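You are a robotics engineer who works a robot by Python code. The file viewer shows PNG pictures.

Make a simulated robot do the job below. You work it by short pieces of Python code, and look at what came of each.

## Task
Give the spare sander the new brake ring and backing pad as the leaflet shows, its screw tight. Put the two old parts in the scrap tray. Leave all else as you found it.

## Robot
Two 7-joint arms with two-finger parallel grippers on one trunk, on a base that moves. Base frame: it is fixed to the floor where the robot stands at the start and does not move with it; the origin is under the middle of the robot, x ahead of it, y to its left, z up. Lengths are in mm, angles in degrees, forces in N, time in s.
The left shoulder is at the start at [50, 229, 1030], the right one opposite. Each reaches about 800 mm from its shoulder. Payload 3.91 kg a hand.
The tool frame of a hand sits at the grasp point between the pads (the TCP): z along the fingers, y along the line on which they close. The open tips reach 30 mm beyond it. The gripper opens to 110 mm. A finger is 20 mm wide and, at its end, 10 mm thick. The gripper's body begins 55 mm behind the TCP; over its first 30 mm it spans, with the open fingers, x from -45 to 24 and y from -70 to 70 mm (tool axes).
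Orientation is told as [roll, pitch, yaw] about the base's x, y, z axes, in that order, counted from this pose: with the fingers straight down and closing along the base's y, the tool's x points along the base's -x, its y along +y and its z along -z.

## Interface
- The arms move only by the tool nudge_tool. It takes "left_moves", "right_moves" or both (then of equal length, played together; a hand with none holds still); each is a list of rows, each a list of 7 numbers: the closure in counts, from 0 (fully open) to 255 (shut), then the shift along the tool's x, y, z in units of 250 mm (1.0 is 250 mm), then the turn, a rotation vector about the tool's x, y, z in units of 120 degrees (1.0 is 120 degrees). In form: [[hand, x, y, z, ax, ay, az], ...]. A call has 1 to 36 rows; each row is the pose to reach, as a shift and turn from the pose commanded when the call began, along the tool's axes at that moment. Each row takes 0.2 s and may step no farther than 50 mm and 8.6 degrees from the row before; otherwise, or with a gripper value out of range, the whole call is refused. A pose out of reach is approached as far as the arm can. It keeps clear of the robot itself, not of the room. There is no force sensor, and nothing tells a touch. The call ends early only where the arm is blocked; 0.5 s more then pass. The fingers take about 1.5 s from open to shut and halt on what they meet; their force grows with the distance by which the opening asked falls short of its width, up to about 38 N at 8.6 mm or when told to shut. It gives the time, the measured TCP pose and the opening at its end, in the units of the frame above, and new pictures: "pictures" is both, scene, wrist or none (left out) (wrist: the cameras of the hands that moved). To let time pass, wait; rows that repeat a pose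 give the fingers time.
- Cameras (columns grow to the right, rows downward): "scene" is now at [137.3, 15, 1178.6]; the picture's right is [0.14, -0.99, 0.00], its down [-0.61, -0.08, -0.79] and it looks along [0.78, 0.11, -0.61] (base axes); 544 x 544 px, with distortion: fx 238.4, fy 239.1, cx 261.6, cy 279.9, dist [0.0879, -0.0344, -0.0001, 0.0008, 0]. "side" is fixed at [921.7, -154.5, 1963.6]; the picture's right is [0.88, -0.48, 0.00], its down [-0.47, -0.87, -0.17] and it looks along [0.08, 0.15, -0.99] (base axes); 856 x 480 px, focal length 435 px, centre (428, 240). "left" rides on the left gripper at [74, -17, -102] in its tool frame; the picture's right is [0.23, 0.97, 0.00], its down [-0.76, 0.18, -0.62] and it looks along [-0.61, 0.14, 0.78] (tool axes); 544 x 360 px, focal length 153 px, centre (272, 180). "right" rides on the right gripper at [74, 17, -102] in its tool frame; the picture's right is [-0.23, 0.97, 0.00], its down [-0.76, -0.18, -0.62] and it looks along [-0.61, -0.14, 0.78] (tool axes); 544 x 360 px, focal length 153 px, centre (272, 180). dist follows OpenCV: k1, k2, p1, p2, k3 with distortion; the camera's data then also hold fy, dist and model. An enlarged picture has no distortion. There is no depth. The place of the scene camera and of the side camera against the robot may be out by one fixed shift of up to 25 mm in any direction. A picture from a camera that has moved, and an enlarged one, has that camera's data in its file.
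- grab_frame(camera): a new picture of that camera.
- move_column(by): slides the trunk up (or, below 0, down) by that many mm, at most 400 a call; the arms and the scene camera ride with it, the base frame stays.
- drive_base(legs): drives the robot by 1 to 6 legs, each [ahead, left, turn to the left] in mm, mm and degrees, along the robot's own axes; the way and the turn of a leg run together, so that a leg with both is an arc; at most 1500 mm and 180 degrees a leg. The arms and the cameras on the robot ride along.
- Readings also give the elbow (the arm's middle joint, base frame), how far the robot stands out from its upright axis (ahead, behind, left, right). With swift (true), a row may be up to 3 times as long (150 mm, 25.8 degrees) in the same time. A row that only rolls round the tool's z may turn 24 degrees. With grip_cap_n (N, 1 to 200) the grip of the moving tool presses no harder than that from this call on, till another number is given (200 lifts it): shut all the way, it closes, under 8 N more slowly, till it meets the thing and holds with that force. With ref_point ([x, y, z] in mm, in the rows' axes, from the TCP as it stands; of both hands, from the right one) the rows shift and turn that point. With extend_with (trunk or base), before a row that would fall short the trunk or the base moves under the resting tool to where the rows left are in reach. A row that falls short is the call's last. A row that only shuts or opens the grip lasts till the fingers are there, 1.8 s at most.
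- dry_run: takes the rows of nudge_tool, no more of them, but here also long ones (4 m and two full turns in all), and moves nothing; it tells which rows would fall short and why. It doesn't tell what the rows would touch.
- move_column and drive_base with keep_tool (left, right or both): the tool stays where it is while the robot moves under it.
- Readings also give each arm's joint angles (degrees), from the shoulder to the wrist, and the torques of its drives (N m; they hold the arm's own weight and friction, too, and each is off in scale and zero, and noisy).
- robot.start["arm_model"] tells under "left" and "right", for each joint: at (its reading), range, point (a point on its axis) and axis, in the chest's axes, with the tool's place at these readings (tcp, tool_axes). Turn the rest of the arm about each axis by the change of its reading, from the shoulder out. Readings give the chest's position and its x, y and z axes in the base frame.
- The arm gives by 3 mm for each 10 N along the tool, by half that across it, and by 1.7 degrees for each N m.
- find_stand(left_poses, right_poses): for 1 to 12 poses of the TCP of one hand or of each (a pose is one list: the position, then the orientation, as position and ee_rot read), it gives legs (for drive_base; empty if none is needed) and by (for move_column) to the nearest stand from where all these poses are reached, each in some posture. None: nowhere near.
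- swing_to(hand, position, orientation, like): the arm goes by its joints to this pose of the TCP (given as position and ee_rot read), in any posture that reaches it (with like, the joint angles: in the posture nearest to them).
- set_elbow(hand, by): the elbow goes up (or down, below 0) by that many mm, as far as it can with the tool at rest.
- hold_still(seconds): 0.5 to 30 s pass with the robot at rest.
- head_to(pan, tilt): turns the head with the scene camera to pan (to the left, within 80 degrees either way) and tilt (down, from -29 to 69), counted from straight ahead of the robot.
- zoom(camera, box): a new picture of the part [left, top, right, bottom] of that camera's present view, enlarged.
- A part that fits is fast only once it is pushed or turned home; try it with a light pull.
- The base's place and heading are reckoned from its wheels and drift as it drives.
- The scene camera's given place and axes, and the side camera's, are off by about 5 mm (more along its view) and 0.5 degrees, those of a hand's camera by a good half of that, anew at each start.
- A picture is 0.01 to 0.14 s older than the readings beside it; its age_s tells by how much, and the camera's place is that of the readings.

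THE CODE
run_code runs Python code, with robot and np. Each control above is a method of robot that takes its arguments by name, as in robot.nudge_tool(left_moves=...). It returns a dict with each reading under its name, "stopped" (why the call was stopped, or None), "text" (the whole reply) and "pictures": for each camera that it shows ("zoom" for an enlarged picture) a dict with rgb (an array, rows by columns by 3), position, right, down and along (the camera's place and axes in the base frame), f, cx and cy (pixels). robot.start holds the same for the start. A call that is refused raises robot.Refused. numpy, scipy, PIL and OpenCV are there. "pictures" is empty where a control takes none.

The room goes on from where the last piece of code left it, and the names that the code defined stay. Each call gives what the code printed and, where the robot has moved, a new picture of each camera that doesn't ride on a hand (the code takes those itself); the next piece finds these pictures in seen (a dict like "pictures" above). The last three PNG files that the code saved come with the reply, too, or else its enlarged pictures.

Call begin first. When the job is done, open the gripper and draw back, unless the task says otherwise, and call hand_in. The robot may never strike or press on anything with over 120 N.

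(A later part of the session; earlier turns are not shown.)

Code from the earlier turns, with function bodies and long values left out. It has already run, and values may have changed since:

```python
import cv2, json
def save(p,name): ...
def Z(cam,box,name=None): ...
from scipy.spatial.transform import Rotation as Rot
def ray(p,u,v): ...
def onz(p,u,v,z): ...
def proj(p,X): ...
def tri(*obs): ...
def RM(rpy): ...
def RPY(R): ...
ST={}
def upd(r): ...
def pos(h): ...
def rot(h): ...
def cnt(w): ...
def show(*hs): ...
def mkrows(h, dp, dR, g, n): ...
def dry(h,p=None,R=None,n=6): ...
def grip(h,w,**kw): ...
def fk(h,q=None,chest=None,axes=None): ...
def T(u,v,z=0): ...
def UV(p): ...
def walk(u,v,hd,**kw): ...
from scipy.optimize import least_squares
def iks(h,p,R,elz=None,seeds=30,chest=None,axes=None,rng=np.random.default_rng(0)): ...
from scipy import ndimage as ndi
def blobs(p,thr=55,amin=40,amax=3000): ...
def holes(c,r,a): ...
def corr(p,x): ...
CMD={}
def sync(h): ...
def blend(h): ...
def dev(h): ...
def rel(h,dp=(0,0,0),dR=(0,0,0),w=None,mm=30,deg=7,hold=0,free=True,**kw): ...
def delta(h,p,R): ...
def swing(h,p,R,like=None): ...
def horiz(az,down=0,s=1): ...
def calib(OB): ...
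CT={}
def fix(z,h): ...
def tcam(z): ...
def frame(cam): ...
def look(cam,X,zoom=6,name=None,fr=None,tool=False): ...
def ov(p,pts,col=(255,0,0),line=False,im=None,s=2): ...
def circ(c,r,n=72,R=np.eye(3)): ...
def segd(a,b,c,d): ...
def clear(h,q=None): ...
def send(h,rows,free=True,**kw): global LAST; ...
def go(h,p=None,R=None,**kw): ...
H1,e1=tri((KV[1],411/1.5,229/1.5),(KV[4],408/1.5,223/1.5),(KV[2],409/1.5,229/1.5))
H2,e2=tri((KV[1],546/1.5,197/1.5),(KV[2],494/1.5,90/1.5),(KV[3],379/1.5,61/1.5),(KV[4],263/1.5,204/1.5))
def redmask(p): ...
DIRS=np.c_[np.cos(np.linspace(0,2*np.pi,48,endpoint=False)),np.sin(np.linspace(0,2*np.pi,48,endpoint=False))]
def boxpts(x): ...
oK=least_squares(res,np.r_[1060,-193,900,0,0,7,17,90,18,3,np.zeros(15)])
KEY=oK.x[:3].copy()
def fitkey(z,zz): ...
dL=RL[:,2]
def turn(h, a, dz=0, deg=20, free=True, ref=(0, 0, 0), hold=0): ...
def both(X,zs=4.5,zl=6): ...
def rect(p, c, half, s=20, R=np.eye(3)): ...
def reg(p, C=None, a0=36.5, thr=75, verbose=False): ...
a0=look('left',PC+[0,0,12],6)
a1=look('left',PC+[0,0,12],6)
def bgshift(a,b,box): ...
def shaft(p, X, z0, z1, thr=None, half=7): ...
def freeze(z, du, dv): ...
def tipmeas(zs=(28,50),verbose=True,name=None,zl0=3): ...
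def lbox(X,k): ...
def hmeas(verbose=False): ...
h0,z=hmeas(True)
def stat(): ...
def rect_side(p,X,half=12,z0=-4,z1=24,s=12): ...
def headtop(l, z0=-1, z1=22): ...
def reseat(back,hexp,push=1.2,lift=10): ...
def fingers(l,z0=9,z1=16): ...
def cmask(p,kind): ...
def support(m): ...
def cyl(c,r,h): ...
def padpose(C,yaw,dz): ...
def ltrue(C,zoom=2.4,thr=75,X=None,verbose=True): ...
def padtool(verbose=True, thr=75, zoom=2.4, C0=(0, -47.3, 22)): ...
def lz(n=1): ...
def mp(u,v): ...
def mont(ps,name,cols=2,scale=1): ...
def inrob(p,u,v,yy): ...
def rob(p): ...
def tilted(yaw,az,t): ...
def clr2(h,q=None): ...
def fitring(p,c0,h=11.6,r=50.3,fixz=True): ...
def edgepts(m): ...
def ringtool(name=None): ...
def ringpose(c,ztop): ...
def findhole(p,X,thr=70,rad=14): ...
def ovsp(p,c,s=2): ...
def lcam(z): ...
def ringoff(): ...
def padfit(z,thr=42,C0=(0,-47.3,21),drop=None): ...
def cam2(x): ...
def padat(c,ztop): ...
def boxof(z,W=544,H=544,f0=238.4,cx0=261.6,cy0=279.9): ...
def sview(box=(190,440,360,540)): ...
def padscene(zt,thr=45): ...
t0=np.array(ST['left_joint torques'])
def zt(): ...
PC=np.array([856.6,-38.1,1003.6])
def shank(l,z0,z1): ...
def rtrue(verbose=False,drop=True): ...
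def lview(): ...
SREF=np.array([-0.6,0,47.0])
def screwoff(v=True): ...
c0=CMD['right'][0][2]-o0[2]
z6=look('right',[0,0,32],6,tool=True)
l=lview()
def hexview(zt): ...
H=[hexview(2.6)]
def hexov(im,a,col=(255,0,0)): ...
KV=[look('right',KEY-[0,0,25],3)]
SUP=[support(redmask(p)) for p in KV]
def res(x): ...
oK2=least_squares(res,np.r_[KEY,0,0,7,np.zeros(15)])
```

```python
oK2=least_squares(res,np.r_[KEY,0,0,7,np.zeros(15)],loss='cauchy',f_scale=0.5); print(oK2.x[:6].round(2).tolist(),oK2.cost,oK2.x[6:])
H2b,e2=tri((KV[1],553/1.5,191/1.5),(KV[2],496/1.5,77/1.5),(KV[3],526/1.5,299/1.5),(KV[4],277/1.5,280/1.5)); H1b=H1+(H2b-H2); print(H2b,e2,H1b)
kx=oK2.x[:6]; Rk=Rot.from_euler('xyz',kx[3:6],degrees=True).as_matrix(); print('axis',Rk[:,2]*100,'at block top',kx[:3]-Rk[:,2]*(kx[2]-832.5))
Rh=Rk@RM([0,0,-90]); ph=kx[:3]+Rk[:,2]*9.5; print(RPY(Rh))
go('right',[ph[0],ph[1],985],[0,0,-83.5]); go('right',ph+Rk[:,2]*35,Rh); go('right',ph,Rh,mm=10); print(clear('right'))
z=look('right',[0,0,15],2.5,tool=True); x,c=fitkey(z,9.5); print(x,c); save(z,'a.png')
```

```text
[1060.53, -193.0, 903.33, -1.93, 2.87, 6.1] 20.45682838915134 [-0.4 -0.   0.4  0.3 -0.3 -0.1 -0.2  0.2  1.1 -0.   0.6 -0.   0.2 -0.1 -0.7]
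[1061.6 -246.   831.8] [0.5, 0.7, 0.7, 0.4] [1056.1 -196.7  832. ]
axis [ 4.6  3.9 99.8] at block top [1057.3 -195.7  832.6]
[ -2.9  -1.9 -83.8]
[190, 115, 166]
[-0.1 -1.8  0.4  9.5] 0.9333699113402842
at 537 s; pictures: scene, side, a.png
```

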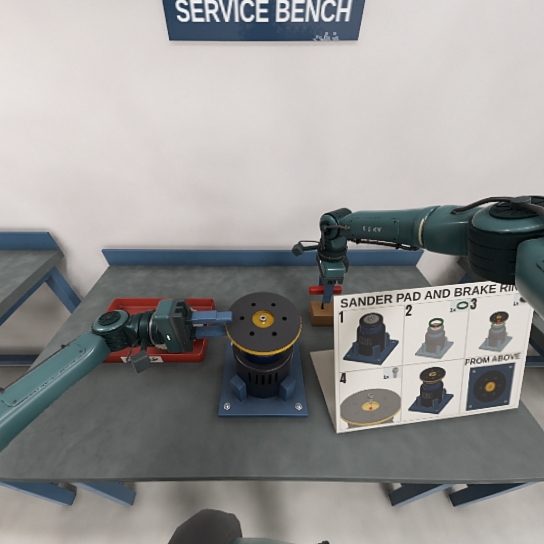

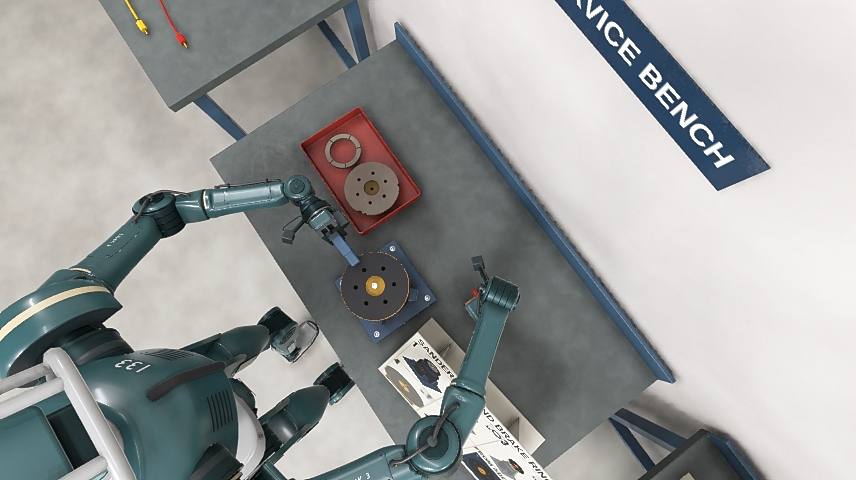

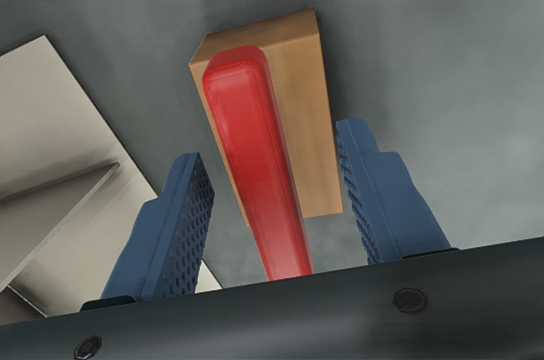

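```python
rel('right',CMD['right'][1]@np.array([-1.0,-1.1,0]),free=False); print(grip('right',0)); KPICK2=(CMD['right'][0].copy(),CMD['right'][1].copy())
rel('right',Rk[:,2]*20,mm=5,free=False); rel('right',Rk[:,2]*55,mm=10,free=False); print(dev('right'))
go('right',[1060,-195,1100],[0,0,-83.5]); go('right',[1057,-195,1215],[0,0,-83.5]); go('right',[PC[0],PC[1],1200],[0,0,-83.5])
go('right',[PC[0],PC[1],1150],[0,0,-83.5],mm=12)
def reg(p,C=None,a0=36.5,thr=42,verbose=False):
    C=PC if C is None else C
    b=blobs(p,thr,60); W=np.array([onz(p,u,v,C[2]) for u,v,a in b]); best=None
    cands=[C[:2]]+[(W[i,:2]+W[j,:2])/2 for i in range(len(W)) for j in range(i) if abs(np.linalg.norm(W[i]-W[j])-84)<8]
    for c in cands:
        k=np.abs(np.linalg.norm(W[:,:2]-c,axis=1)-42)<4
        if best is None or k.sum()>best[0].sum(): best=(k,c)
    k,c=best; b=b[k];W=W[k]; ang=np.degrees(np.arctan2(W[:,1]-c[1],W[:,0]-c[0]))
    a=np.degrees(np.angle(np.exp(1j*np.radians(ang*6)).sum()))/6; idx=np.round((ang-a)/60).astype(int)%6
    def f(x):
        q=dict(p); q['position']=p['position']+x[:3]; return np.r_[(proj(q,holes(C,42,x[3])[idx])-b[:,:2]).ravel(),x[:3]/100]
    o=least_squares(f,[0,0,0,a]); q=dict(p); q['position']=p['position']+o.x[:3]; q['ang']=o.x[3]%60; q['shift']=o.x[:3]
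    if verbose: print('reg',len(b),o.x,round(float(np.sqrt(np.mean(o.fun[:-3]**2))),2))
    return q
s=reg(look('scene',PC+[0,0,12],4.5),verbose=True); l=lview(); print(l['sh'])
mont([rect_side(s,PC.copy(),half=14,z0=-8,z1=70,s=10),rect_side(l,PC.copy(),half=14,z0=-8,z1=70,s=10),s],'a.png',cols=3)
n,o_=shaft(l,PC.copy(),5,55,half=10); print(o_[0],np.polyfit(o_[3:,0],o_[3:,1],1))
```

```text
17.2
(array([1. , 1. , 1.6]), array([ 0.1, -0. ,  0.2]))
reg 6 [ 12.9   7.9  -1.8 -24.4] 0.18
[ 0.  -0.1]
[19.  -0.4  5.2] [-0.  -0.3]
at 548 s; pictures: scene, side, a.png
```

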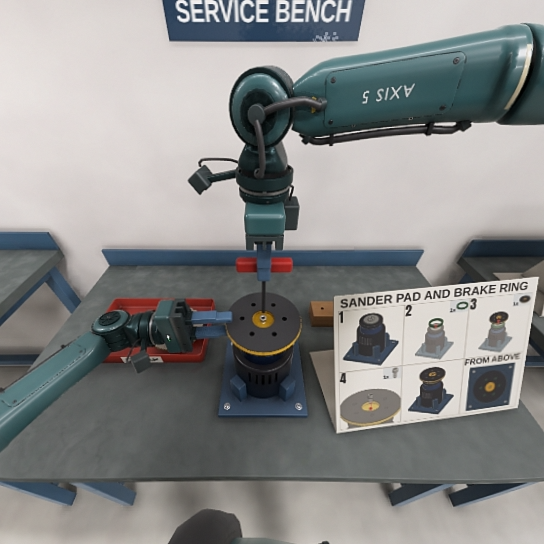

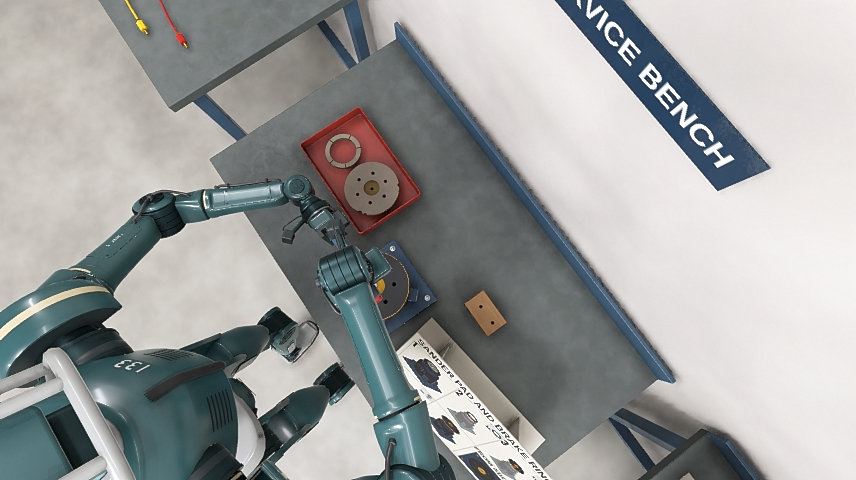

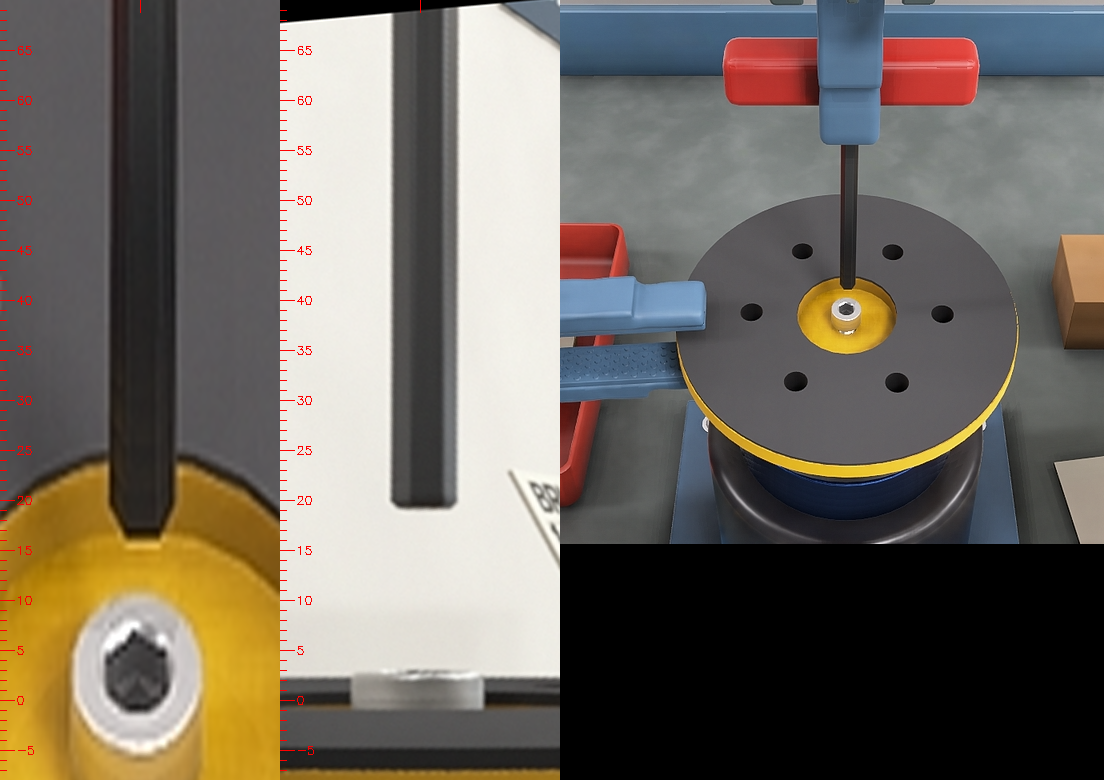

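```python
def tipmeas(zs=(30,55),verbose=True,name=None,zl0=3):
    s=reg(look('scene',PC+[0,0,12],4.5)); l=lview()
    n1,o1=shaft(s,PC.copy(),*zs); n2,o2=shaft(l,PC.copy(),max(zl0,4),55)
    tipz=o2[0,0]; o2=o2[2:]
    a=np.median(o1[:,1]); f2=np.polyfit(o2[:,0],o2[:,1],1); b=np.polyval(f2,10)
    xy=np.linalg.solve(np.array([n1[:2],n2[:2]]),[a-HO[0],b-HO[1]])
    if verbose: print('tip xy',xy.round(2).tolist(),'z',tipz,'lean L',round(float(np.degrees(f2[0])),2),'n',len(o1),len(o2),'pad ang',round(float(s['ang']),1))
    if name: mont([s,l],name)
    return xy,tipz,s,l
HO=(0.3,0.2)
rel('right',[0,0,-7],free=False); turn('right',120,free=False); A=[];B=[]
for a in (0,-90,-90,-92.7):
    if a: turn('right',a,free=False)
    xy,tz,s,l=tipmeas(zl0=6); R=CMD['right'][1]; A+=[[1,0,R[0,0],R[0,1]],[0,1,R[1,0],R[1,1]]]; B+=list(xy)
x,*_=np.linalg.lstsq(np.array(A),np.array(B),rcond=None); print(x,np.array(A)@x-B); REF=np.array([x[2],x[3],0])
yw=RPY(CMD['right'][1])[2]; print(RPY(CMD['right'][1]),ST['right_joint angles']); turn('right',yw-69.2,free=False,ref=REF)
print(hmeas()[0],tz)
LOG=[]; h=reseat(0,114.9,lift=0); LOG.append(rect_side(lview(),PC.copy())); mont(LOG,'a.png'); s=look('scene',PC,6,'b.png')
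```

```text
tip xy [0.05, -0.05] z 12.0 lean L -0.14 n 50 84 pad ang 35.7
tip xy [0.2, 0.45] z 13.0 lean L -0.46 n 50 82 pad ang 35.7
tip xy [-1.12, 0.54] z 12.0 lean L 0.1 n 50 84 pad ang 35.7
tip xy [-1.23, 0.35] z 13.0 lean L 0.37 n 50 82 pad ang 35.7
[-0.5  0.3  0.5  0.3] [-0.3 -0.1 -0.2  0.2  0.3  0.3  0.2 -0.4]
[-0.   0.  69.2] [105.8, 28.4, -93.1, 98.6, -75.5, 92.3, -160.9]
127.77552454818888 13.0
xy [-0.2  0.4] seat 129.12 116.69 113.74 exp 114.9
at 558 s; pictures: scene, side, a.png, b.png
```

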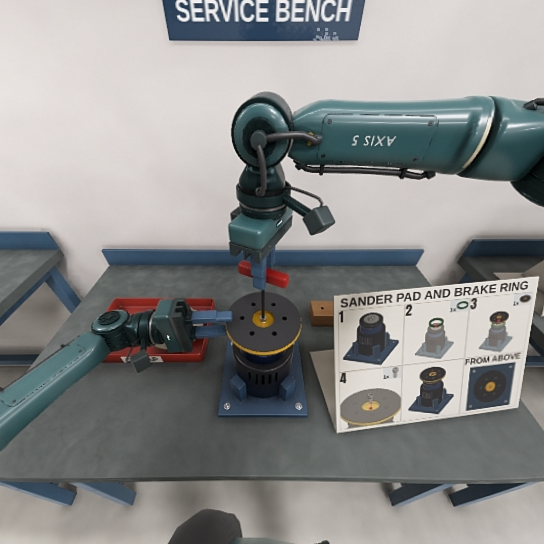

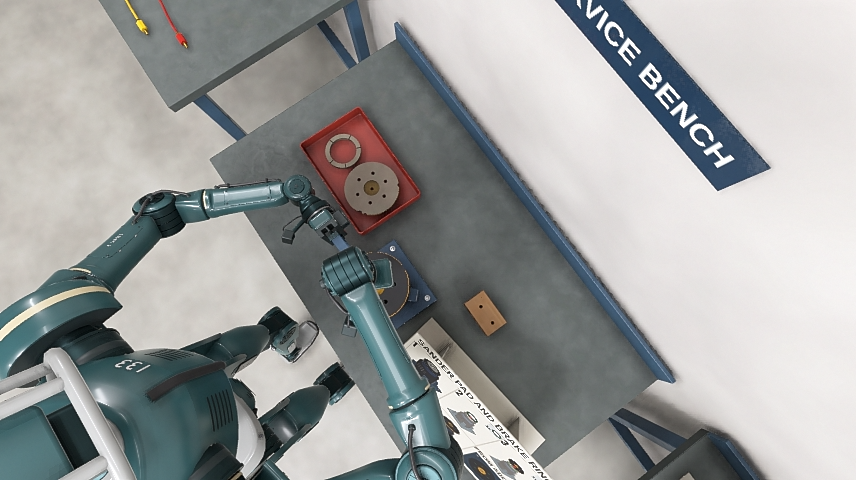

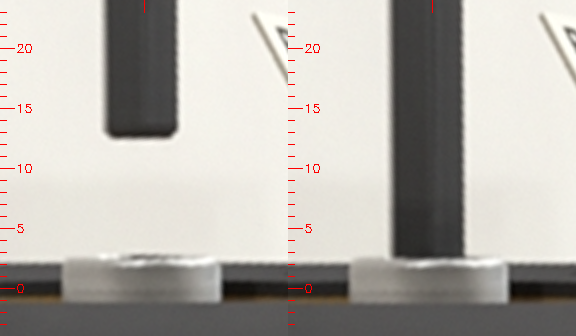

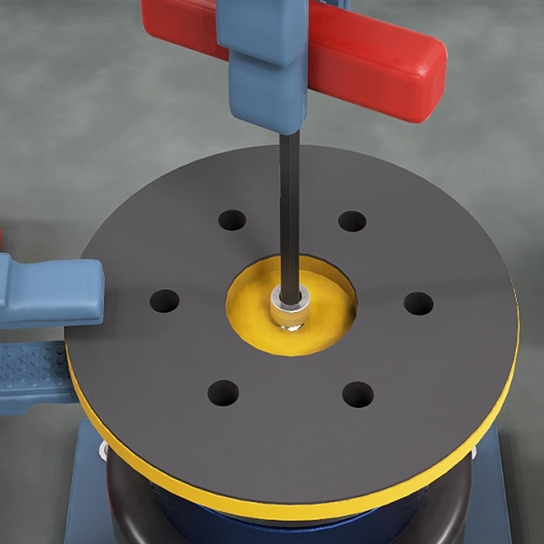

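```python
LOG=[]; hs=113.8
def padang(): return round(float(reg(look('scene',PC+[0,0,12],4.5))['ang']),1)
for k in range(3):
    if k: h=reseat(-303,hs,lift=11,push=1.0)
    tot=300 if k==0 else 303
    for a in (100,100,tot-200):
        turn('right',a,dz=a/360*1.25,free=False,ref=REF,deg=14); t7=ST['right_joint torques'][6]
        if abs(t7)>0.2: raise RuntimeError('torque early')
    hs-=1.04; print(stat(),'h',round(hmeas()[0],2),'pad',padang())
    LOG.append(rect_side(lview(),PC.copy(),z1=16))
mont(LOG,'a.png',cols=6); s=look('scene',PC,6,'b.png')
```

```text
yaw 129.2 dev [0.2 1.7 1.6] [-0.3 -0.1 -0.1] t7 -0.01 w 17.2 | L dev [-0.7  0.2  0.8] -0.1 h 113.61 pad 35.7
not in yet 3.714212683481861
xy [-0.4  0. ] seat 124.2 112.89 112.83 exp 112.76
yaw 129.2 dev [-0.3  0.1  1.5] [ 0.4 -0.  -0.1] t7 0.07 w 17.2 | L dev [-1.1  0.3  1.2] -0.1 h 111.3 pad 35.7
not in yet 4.259193895550069
xy [-0.1 -0.3] seat 119.9 113.91 112.36 exp 111.72
yaw 129.2 dev [-0.5  0.2  0.7] [ 0.5  0.2 -0.1] t7 0.07 w 17.2 | L dev [-0.7  0.4  0.7] -0.1 h 111.19 pad 35.6
at 592 s; pictures: scene, side, a.png, b.png
```

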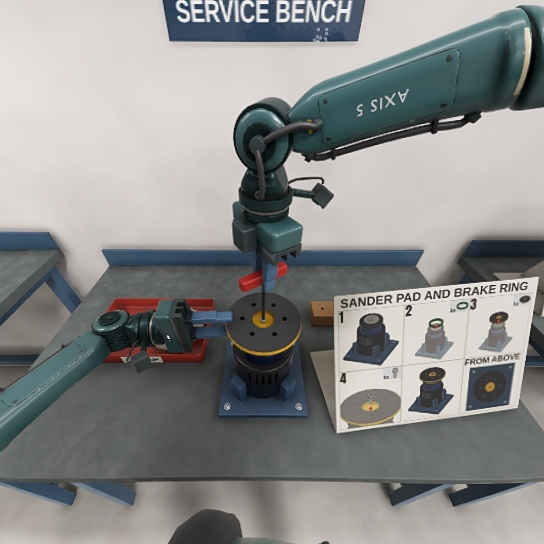

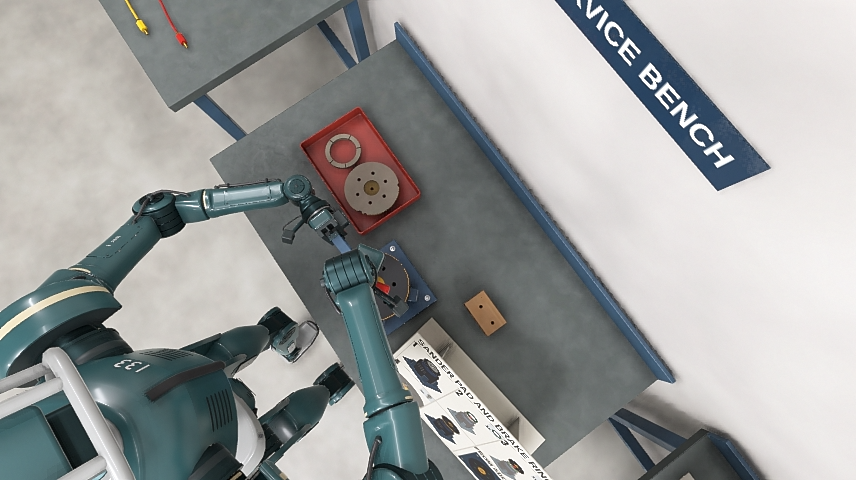

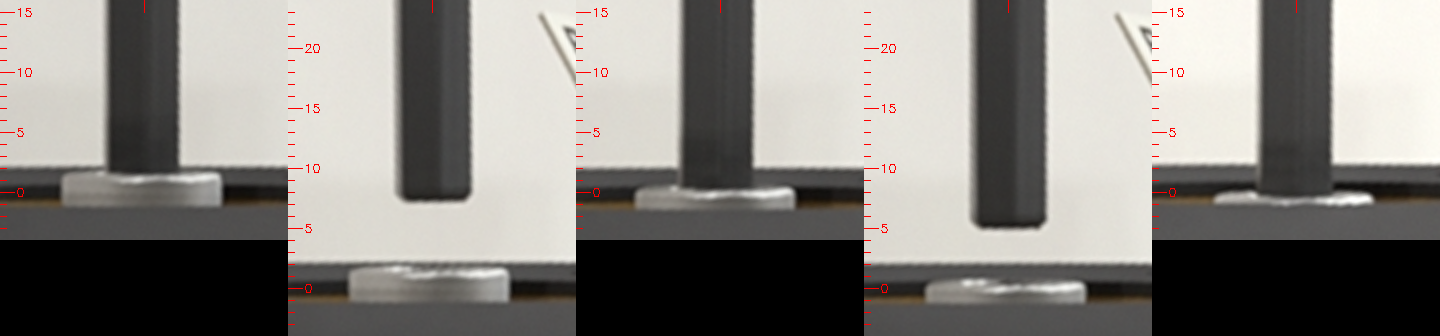

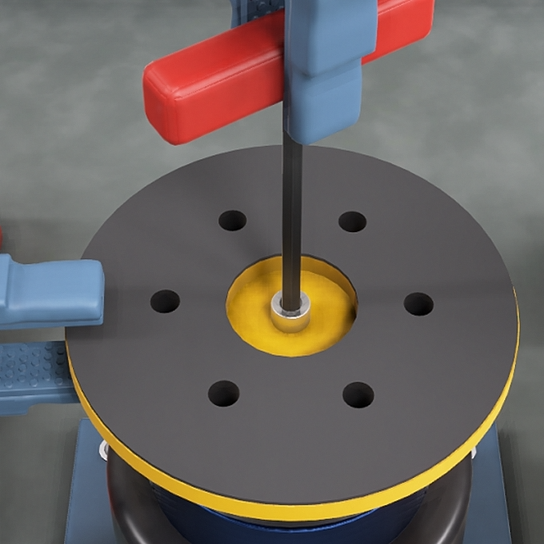

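```python
LOG=[]; h=reseat(-303,111.0,lift=11,push=1.0)
rel('left',dL*1.5,free=False); a0=lview(); t0=np.array(ST['left_joint torques']); h0=hmeas()[0]
print(grip('left',0)); a1=lview(); print(a0['sh'],a1['sh'],dev('left'),np.array(ST['left_joint torques'])-t0,h0,hmeas()[0],padang())
mont([a0,a1],'a.png',scale=1.5)
```

```text
Traceback (most recent call last):
  File "code97", line 2, in <module>
    LOG=[]; h=reseat(-303,111.0,lift=11,push=1.0)
              ~~~~~~^^^^^^^^^^^^^^^^^^^^^^^^^^^^^
  File "code44", line 8, in reseat
    if np.linalg.norm(xy)>4: raise RuntimeError('tip far off')
                             ^^^^^^^^^^^^^^^^^^^^^^^^^^^^^^^^^
RuntimeError: tip far off
at 596 s; pictures: scene, side, 1118_zoom.png, 1121_zoom.png, 1122_zoom.png
```

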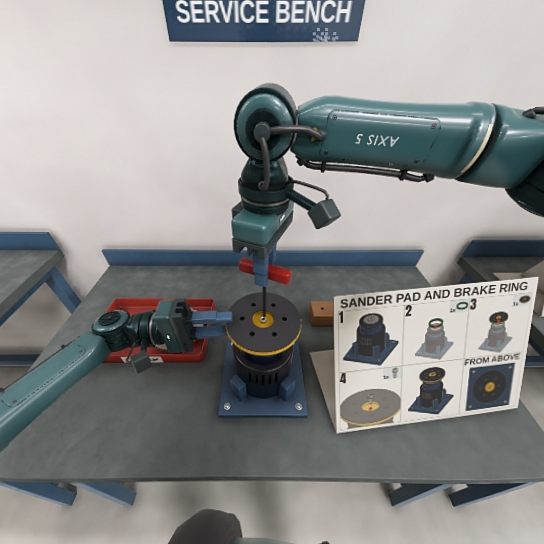

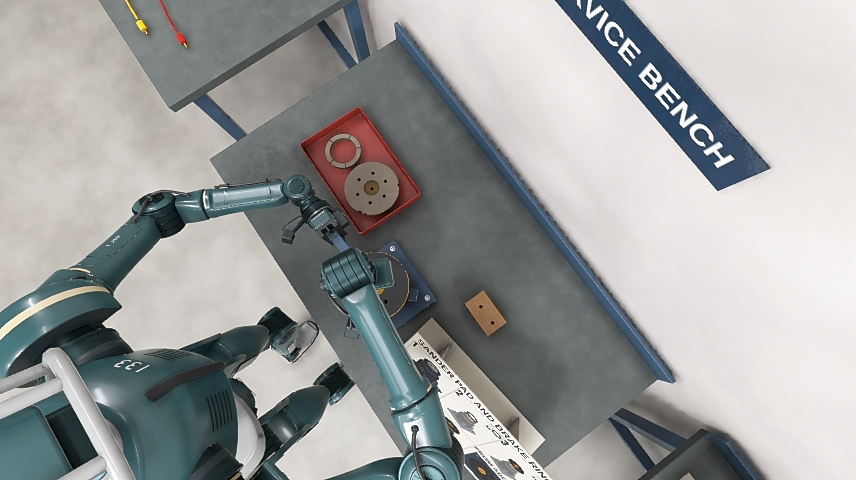

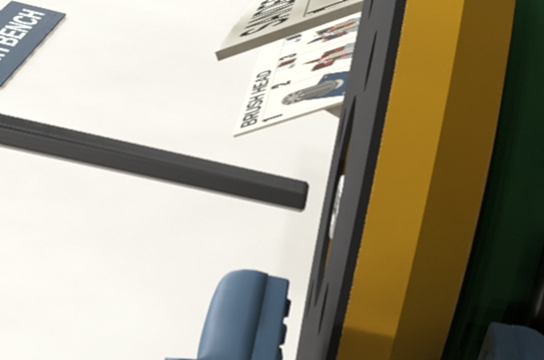

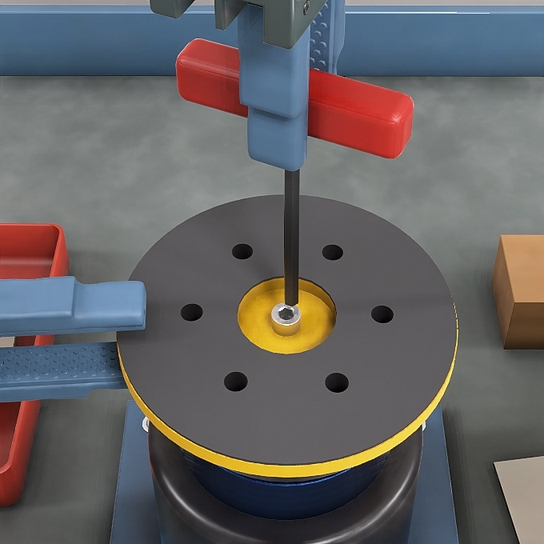

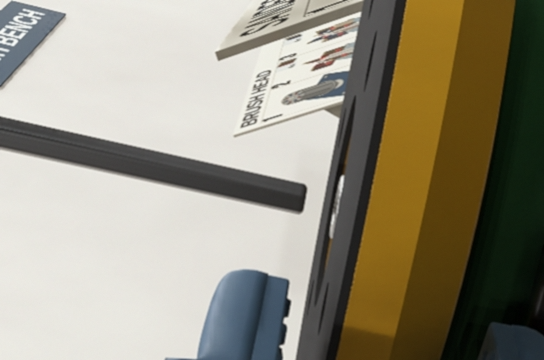

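```python
s=reg(look('scene',PC+[0,0,12],4.5),verbose=True); l=lview(); print(l['sh'])
for zs in ((32,52),(10,19)):
    n,o_=shaft(s,PC.copy(),*zs,half=9); print(zs,len(o_),o_[::3].round(2).tolist() if len(o_) else None)
n,o_=shaft(l,PC.copy(),4,55); print(o_[0],np.polyfit(o_[3:,0],o_[3:,1],1))
mont([rect_side(s,PC.copy(),half=14,z0=-8,z1=60,s=10),rect_side(l,PC.copy(),half=14,z0=-8,z1=60,s=10)],'a.png',cols=3); print(CMD['right'][0],dev('right'))
```

```text
reg 7 [  6.7   4.9   5.8 -20.5] 10.47
[0.1 0.2]
(32, 52) 40 [[32.0, -4.25, 6.2], [33.5, -4.22, 6.25], [35.0, -4.22, 6.25], [36.5, -4.2, 6.3], [38.0, -4.17, 6.35], [39.5, -4.15, 6.3], [41.0, -4.15, 6.3], [42.5, -4.15, 6.3], [44.0, -4.12, 6.35], [45.5, -4.12, 6.35], [47.0, -4.1, 6.3], [48.5, -4.1, 6.3], [50.0, -4.1, 6.3], [51.5, -4.1, 6.3]]
(10, 19) 18 [[10.0, -4.45, 6.1], [11.5, -4.42, 6.05], [13.0, -4.42, 6.05], [14.5, -4.42, 6.05], [16.0, -4.47, 6.05], [17.5, -4.45, 6.1]]
[6.5 0.2 5.6] [0.  0.2]
[ 858.7  -40.1 1135.7] (array([1. , 0.2, 1. ]), array([ 0.1, -0.1, -0.2]))
at 596 s; pictures: a.png
```

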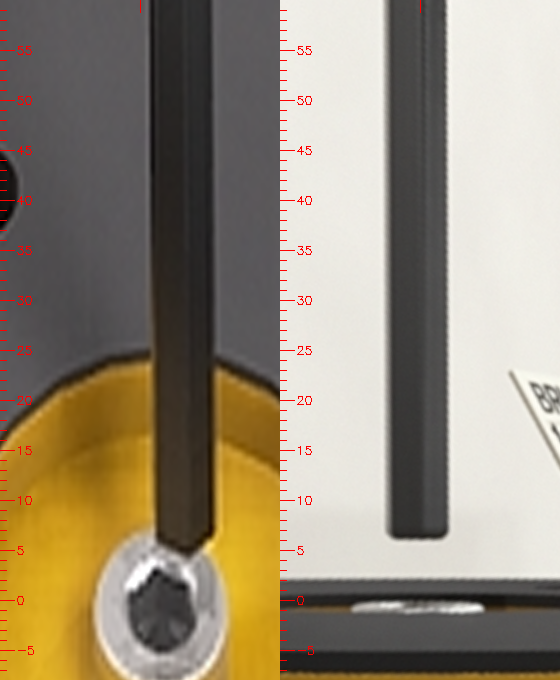

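```python
def blobs(p,thr=55,amin=40,amax=3000):
    g=np.asarray(p['rgb']).astype(float).max(2); L,n=ndi.label(g<thr); out=[]
    for i,s in enumerate(ndi.find_objects(L)):
        m=ndi.binary_fill_holes(L[s]==i+1); a=m.sum()
        if amin<a<amax and a>0.65*m.size and 0.55<m.shape[0]/m.shape[1]<1.7 and s[0].start>0 and s[1].start>0 and s[0].stop<g.shape[0] and s[1].stop<g.shape[1]:
            c=ndi.center_of_mass(m); out.append((c[1]+s[1].start,c[0]+s[0].start,a))
    return np.array(out)
s=reg(look('scene',PC+[0,0,12],4.5),verbose=True); tipmeas()
LOG=[]; h=reseat(0,111.0,lift=0,push=1.0)
rel('left',dL*1.5,free=False); a0=lview(); t0=np.array(ST['left_joint torques']); h0=hmeas()[0]
print(grip('left',0)); a1=lview(); print(a0['sh'],a1['sh'],dev('left'),np.array(ST['left_joint torques'])-t0,h0,hmeas()[0],padang())
mont([a0,a1],'a.png',scale=1.5)
```

```text
reg 6 [ 13.1   8.   -1.9 -24.4] 0.18
tip xy [1.2, -1.85] z 6.5 lean L 0.21 n 50 95 pad ang 35.6
xy [ 0.1 -0. ] seat 120.73 112.82 111.38 exp 111.0
18.4
[0.1 0.3] [-2.3 -0.5] (array([-0.8,  1.4,  0.4]), array([ 0.1, -0.1,  0. ])) [ 0.8  0.3  0.4  0.3  0.2  0.  -0. ] 111.23791440995063 112.46022433847101 35.6
at 600 s; pictures: scene, side, a.png
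```

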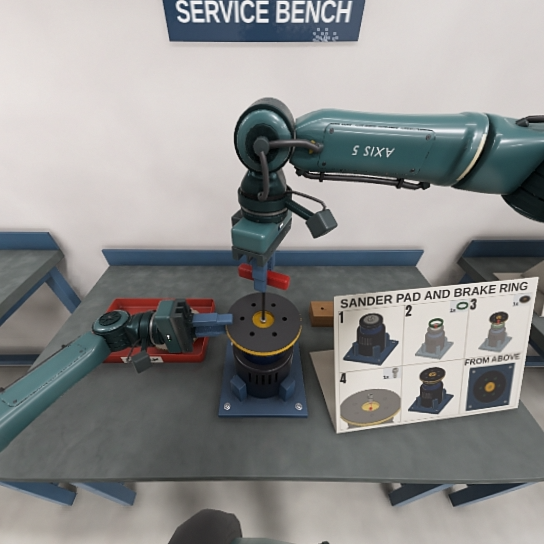

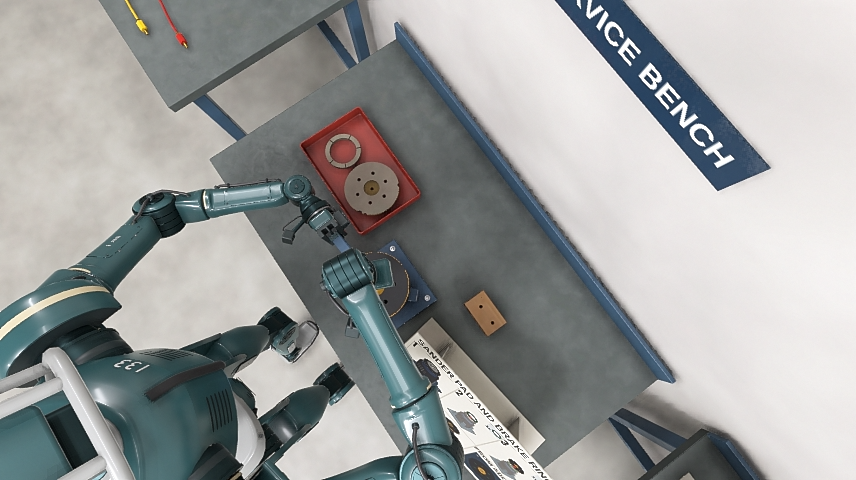

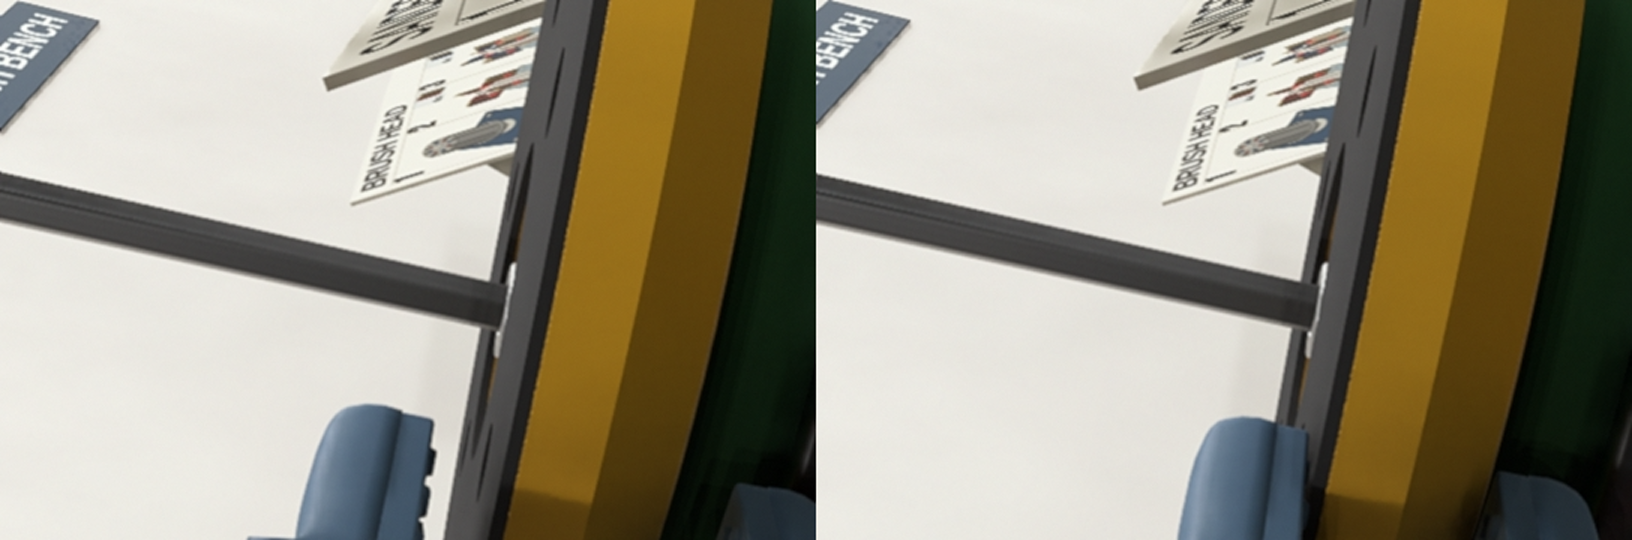

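```python
rel('left',[0,0,-0.5],free=False); tot=0
def t7(): return ST['right_joint torques'][6]
for a in [50,50,50,30,20,20,20]+[10]*6:
    turn('right',a,dz=a/360*1.25,free=False,ref=REF,deg=10); tot+=a; print(tot,stat(),ST['right_joint angles'][6])
    if t7()>0.14: break
print(hmeas()[0],padang()); s=look('scene',PC,6,'b.png'); mont([rect_side(lview(),PC.copy(),z1=16)],'a.png',scale=2)
```

```text
50 yaw 22.2 dev [0.1 1.1 0.8] [ 0.2  0.1 -0. ] t7 0.05 w 17.2 | L dev [-0.6  1.4 -1. ] 0.0 -113.1
100 yaw -27.8 dev [0.5 1.  0.9] [0.3 0.1 0.1] t7 -0.02 w 17.2 | L dev [-0.5  1.4 -1. ] 0.0 -63.8
150 yaw -77.8 dev [ 1.3  0.9 -0.5] [ 0.3  0.1 -0. ] t7 0.0 w 17.2 | L dev [-0.6  1.5 -1.1] 0.0 -14.7
180 yaw -107.8 dev [-1.1  0.8 -0.4] [ 0.2 -0.5 -0.2] t7 -0.03 w 17.2 | L dev [-0.6  1.5 -0.9] 0.0 15.6
200 yaw -127.8 dev [ 0.3  1.  -0.1] [-0.1 -0.2  0. ] t7 0.07 w 17.2 | L dev [-0.6  1.5 -0.7] 0.0 34.4
220 yaw -147.8 dev [ 0.   0.8 -0.1] [-0.1 -0.3 -0. ] t7 0.01 w 17.2 | L dev [-0.6  1.4 -0.7] 0.0 54.1
240 yaw -167.8 dev [ 0.5  0.8 -0. ] [ 0.  -0.1  0.3] t7 0.14 w 17.2 | L dev [-0.6  1.4 -0.7] 0.0 73.0
250 yaw -177.8 dev [ 0.5  0.9 -0. ] [-0.1  0.1  0.1] t7 0.15 w 17.2 | L dev [-0.6  1.4 -0.7] 0.0 82.7
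112.14238263919943 35.6
at 609 s; pictures: scene, side, b.png, a.png
```

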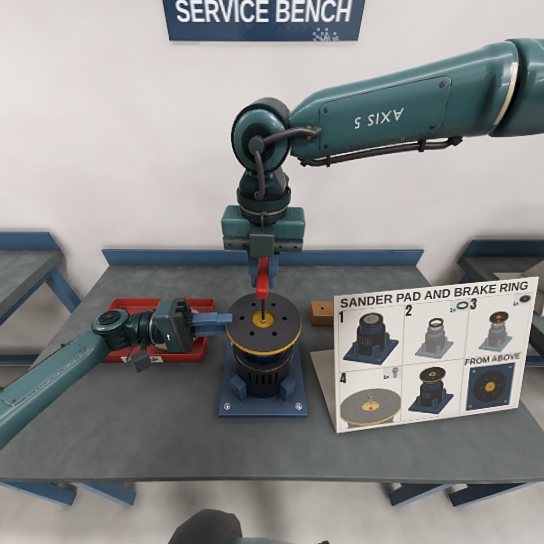

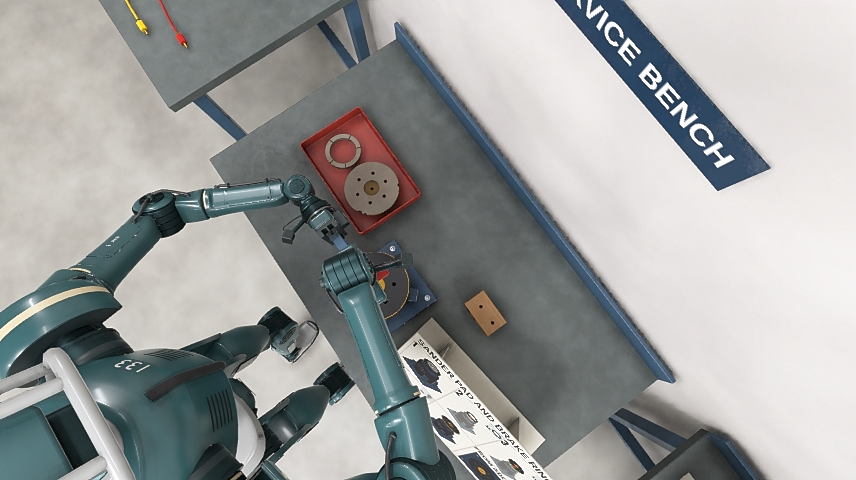

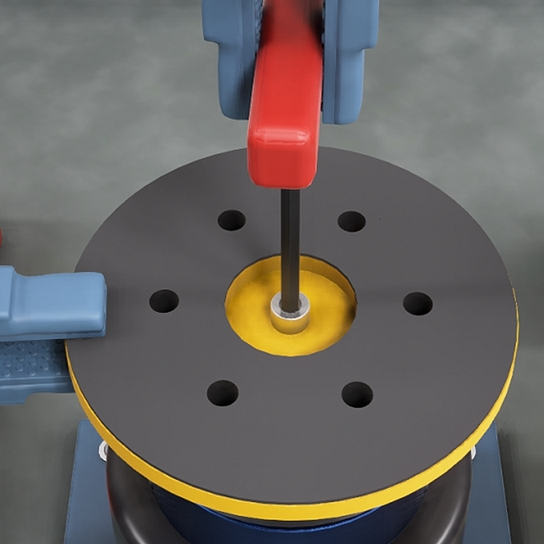

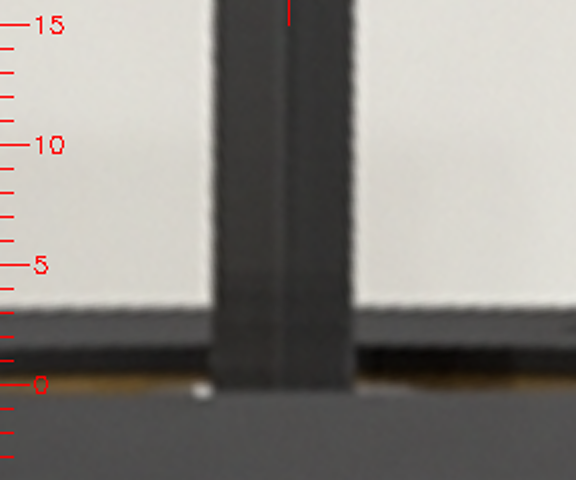

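```python
rel('right',[0,0,-1.2],free=False)
for i in range(16):
    a=5 if t7()<0.22 else 2
    turn('right',a,dz=a/360*1.25,free=False,ref=REF,deg=5); tot+=a; print(tot,stat(),ST['right_joint angles'][6],'pad',padang())
    if t7()>0.55 or ST['right_joint angles'][6]>155: break
s=look('scene',PC,6,'b.png')
```

```text
255 yaw 177.2 dev [0.6 0.3 1.2] [0.2 0.1 0.4] t7 0.19 w 17.2 | L dev [-0.6  1.4 -0.7] 0.0 87.3 pad 35.7
260 yaw 172.2 dev [0.3 0.4 1.2] [ 0.1 -0.1  0.6] t7 0.16 w 17.2 | L dev [-0.6  1.4 -0.7] 0.0 92.2 pad 35.7
265 yaw 167.2 dev [-0.1  0.2  1.1] [ 0.4 -0.2  0.7] t7 0.19 w 17.2 | L dev [-0.6  1.4 -0.7] 0.0 97.1 pad 35.6
270 yaw 162.2 dev [0.1 0.1 1.2] [ 0.3 -0.1  0.2] t7 0.21 w 17.2 | L dev [-0.6  1.4 -0.7] 0.0 102.2 pad 35.6
275 yaw 157.2 dev [-0.2  0.4  1.2] [ 0.3 -0.2  0.5] t7 0.19 w 17.2 | L dev [-0.6  1.4 -0.7] 0.0 106.9 pad 35.6
280 yaw 152.2 dev [-0.2  0.1  1.2] [ 0.3 -0.1  0.3] t7 0.23 w 17.2 | L dev [-0.6  1.4 -0.7] 0.0 111.9 pad 35.6
282 yaw 150.2 dev [-0.2  0.   1.2] [ 0.2 -0.1  0.4] t7 0.23 w 17.2 | L dev [-0.6  1.4 -0.7] 0.0 113.6 pad 35.6
284 yaw 148.2 dev [-0.1  0.3  1.2] [ 0.2 -0.1  0.6] t7 0.21 w 17.2 | L dev [-0.6  1.4 -0.7] 0.0 115.4 pad 35.6
289 yaw 143.2 dev [-0.1  0.1  1.2] [ 0.2 -0.   0.3] t7 0.11 w 17.2 | L dev [-0.6  1.4 -0.7] 0.0 120.2 pad 35.6
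294 yaw 138.2 dev [ 0.1 -0.   1.2] [ 0.3 -0.1  0.3] t7 0.25 w 17.2 | L dev [-0.6  1.4 -0.7] 0.0 124.9 pad 35.6
296 yaw 136.2 dev [ 0.  -0.1  1.2] [ 0.3 -0.1  0.5] t7 0.24 w 17.2 | L dev [-0.5  1.5 -0.7] 0.0 126.6 pad 35.6
298 yaw 134.2 dev [-0.3 -0.1  1.3] [ 0.4 -0.1  0.5] t7 0.24 w 17.2 | L dev [-0.5  1.5 -0.7] 0.0 128.6 pad 35.6
300 yaw 132.2 dev [ 0.3 -0.1  1.3] [0.4 0.1 0.1] t7 0.18 w 17.2 | L dev [-0.5  1.5 -0.7] -0.1 130.7 pad 35.6
305 yaw 127.2 dev [ 0.  -0.1  1.3] [0.4 0.  0.7] t7 0.27 w 17.2 | L dev [-0.5  1.5 -0.7] -0.1 134.9 pad 35.6
307 yaw 125.2 dev [ 0.1 -0.1  1.3] [0.4 0.2 0.2] t7 0.24 w 17.2 | L dev [-0.5  1.5 -0.7] -0.1 137.3 pad 35.6
309 yaw 123.2 dev [ 0.1 -0.   1.2] [0.3 0.1 0.5] t7 0.25 w 17.2 | L dev [-0.5  1.5 -0.7] -0.1 138.9 pad 35.5
at 617 s; pictures: scene, side, b.png
```

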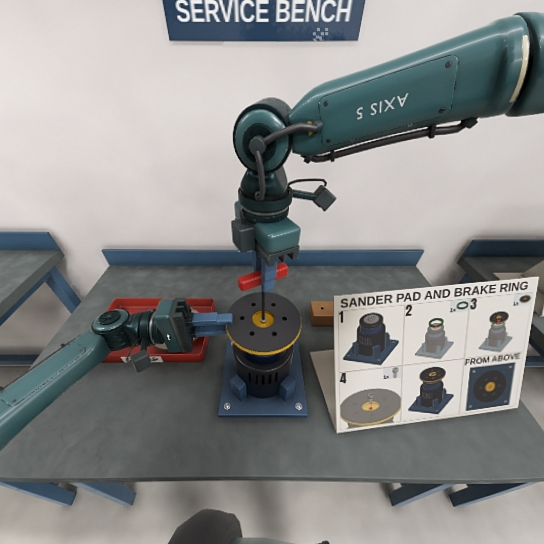

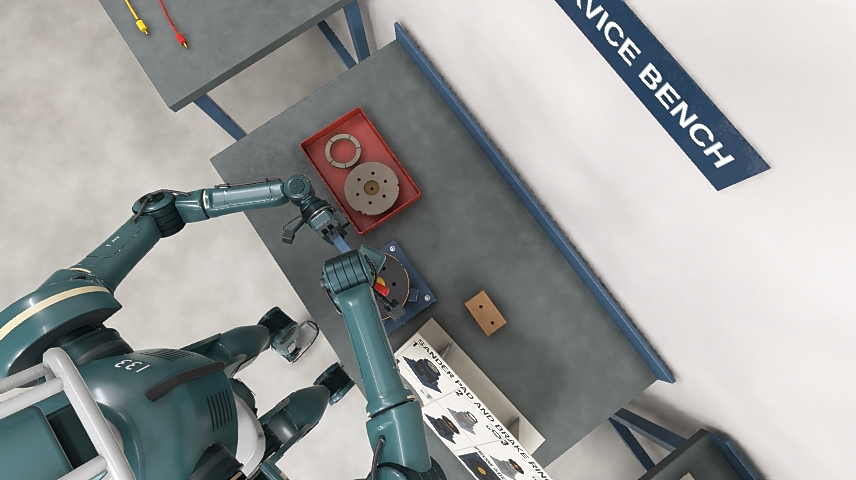

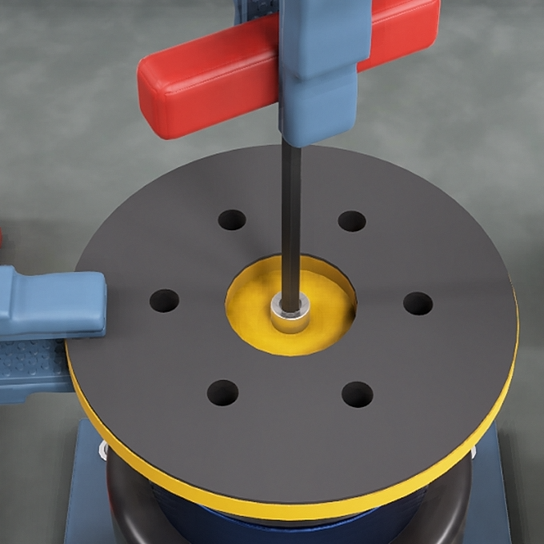

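```python
for i in range(7):
    turn('right',3,dz=3/360*1.25,free=False,ref=REF,deg=5); tot+=3; print(tot,stat(),ST['right_joint angles'][6],'pad',padang())
    if t7()>0.55 or ST['right_joint angles'][6]>157: break
s=look('scene',PC,6,'b.png')
```

```text
312 yaw 120.2 dev [0.1 0.2 1.2] [0.2 0.  0.6] t7 0.26 w 17.2 | L dev [-0.5  1.5 -0.7] -0.1 141.8 pad 35.6
315 yaw 117.2 dev [-0.5  0.2  1.2] [ 0.3 -0.2  0.6] t7 0.26 w 17.2 | L dev [-0.5  1.5 -0.7] -0.1 144.9 pad 35.5
318 yaw 114.2 dev [-0.5  0.2  1.2] [ 0.3 -0.1  0.9] t7 0.28 w 17.2 | L dev [-0.5  1.5 -0.7] -0.1 147.4 pad 35.5
321 yaw 111.2 dev [-0.4  0.5  1.2] [ 0.2 -0.1  0.5] t7 0.26 w 17.2 | L dev [-0.5  1.5 -0.7] -0.1 150.5 pad 35.6
324 yaw 108.2 dev [-0.7  0.3  1.2] [ 0.2 -0.3  0.6] t7 0.27 w 17.2 | L dev [-0.5  1.5 -0.7] -0.1 153.6 pad 35.6
327 yaw 105.2 dev [-0.8  0.   1.3] [ 0.4 -0.2  0.5] t7 0.24 w 17.2 | L dev [-0.5  1.5 -0.7] -0.1 156.4 pad 35.5
330 yaw 102.2 dev [-0.3 -0.1  1.3] [ 0.4 -0.   0.4] t7 0.3 w 17.2 | L dev [-0.5  1.5 -0.7] -0.1 159.0 pad 35.5
at 621 s; pictures: scene, side, b.png
```

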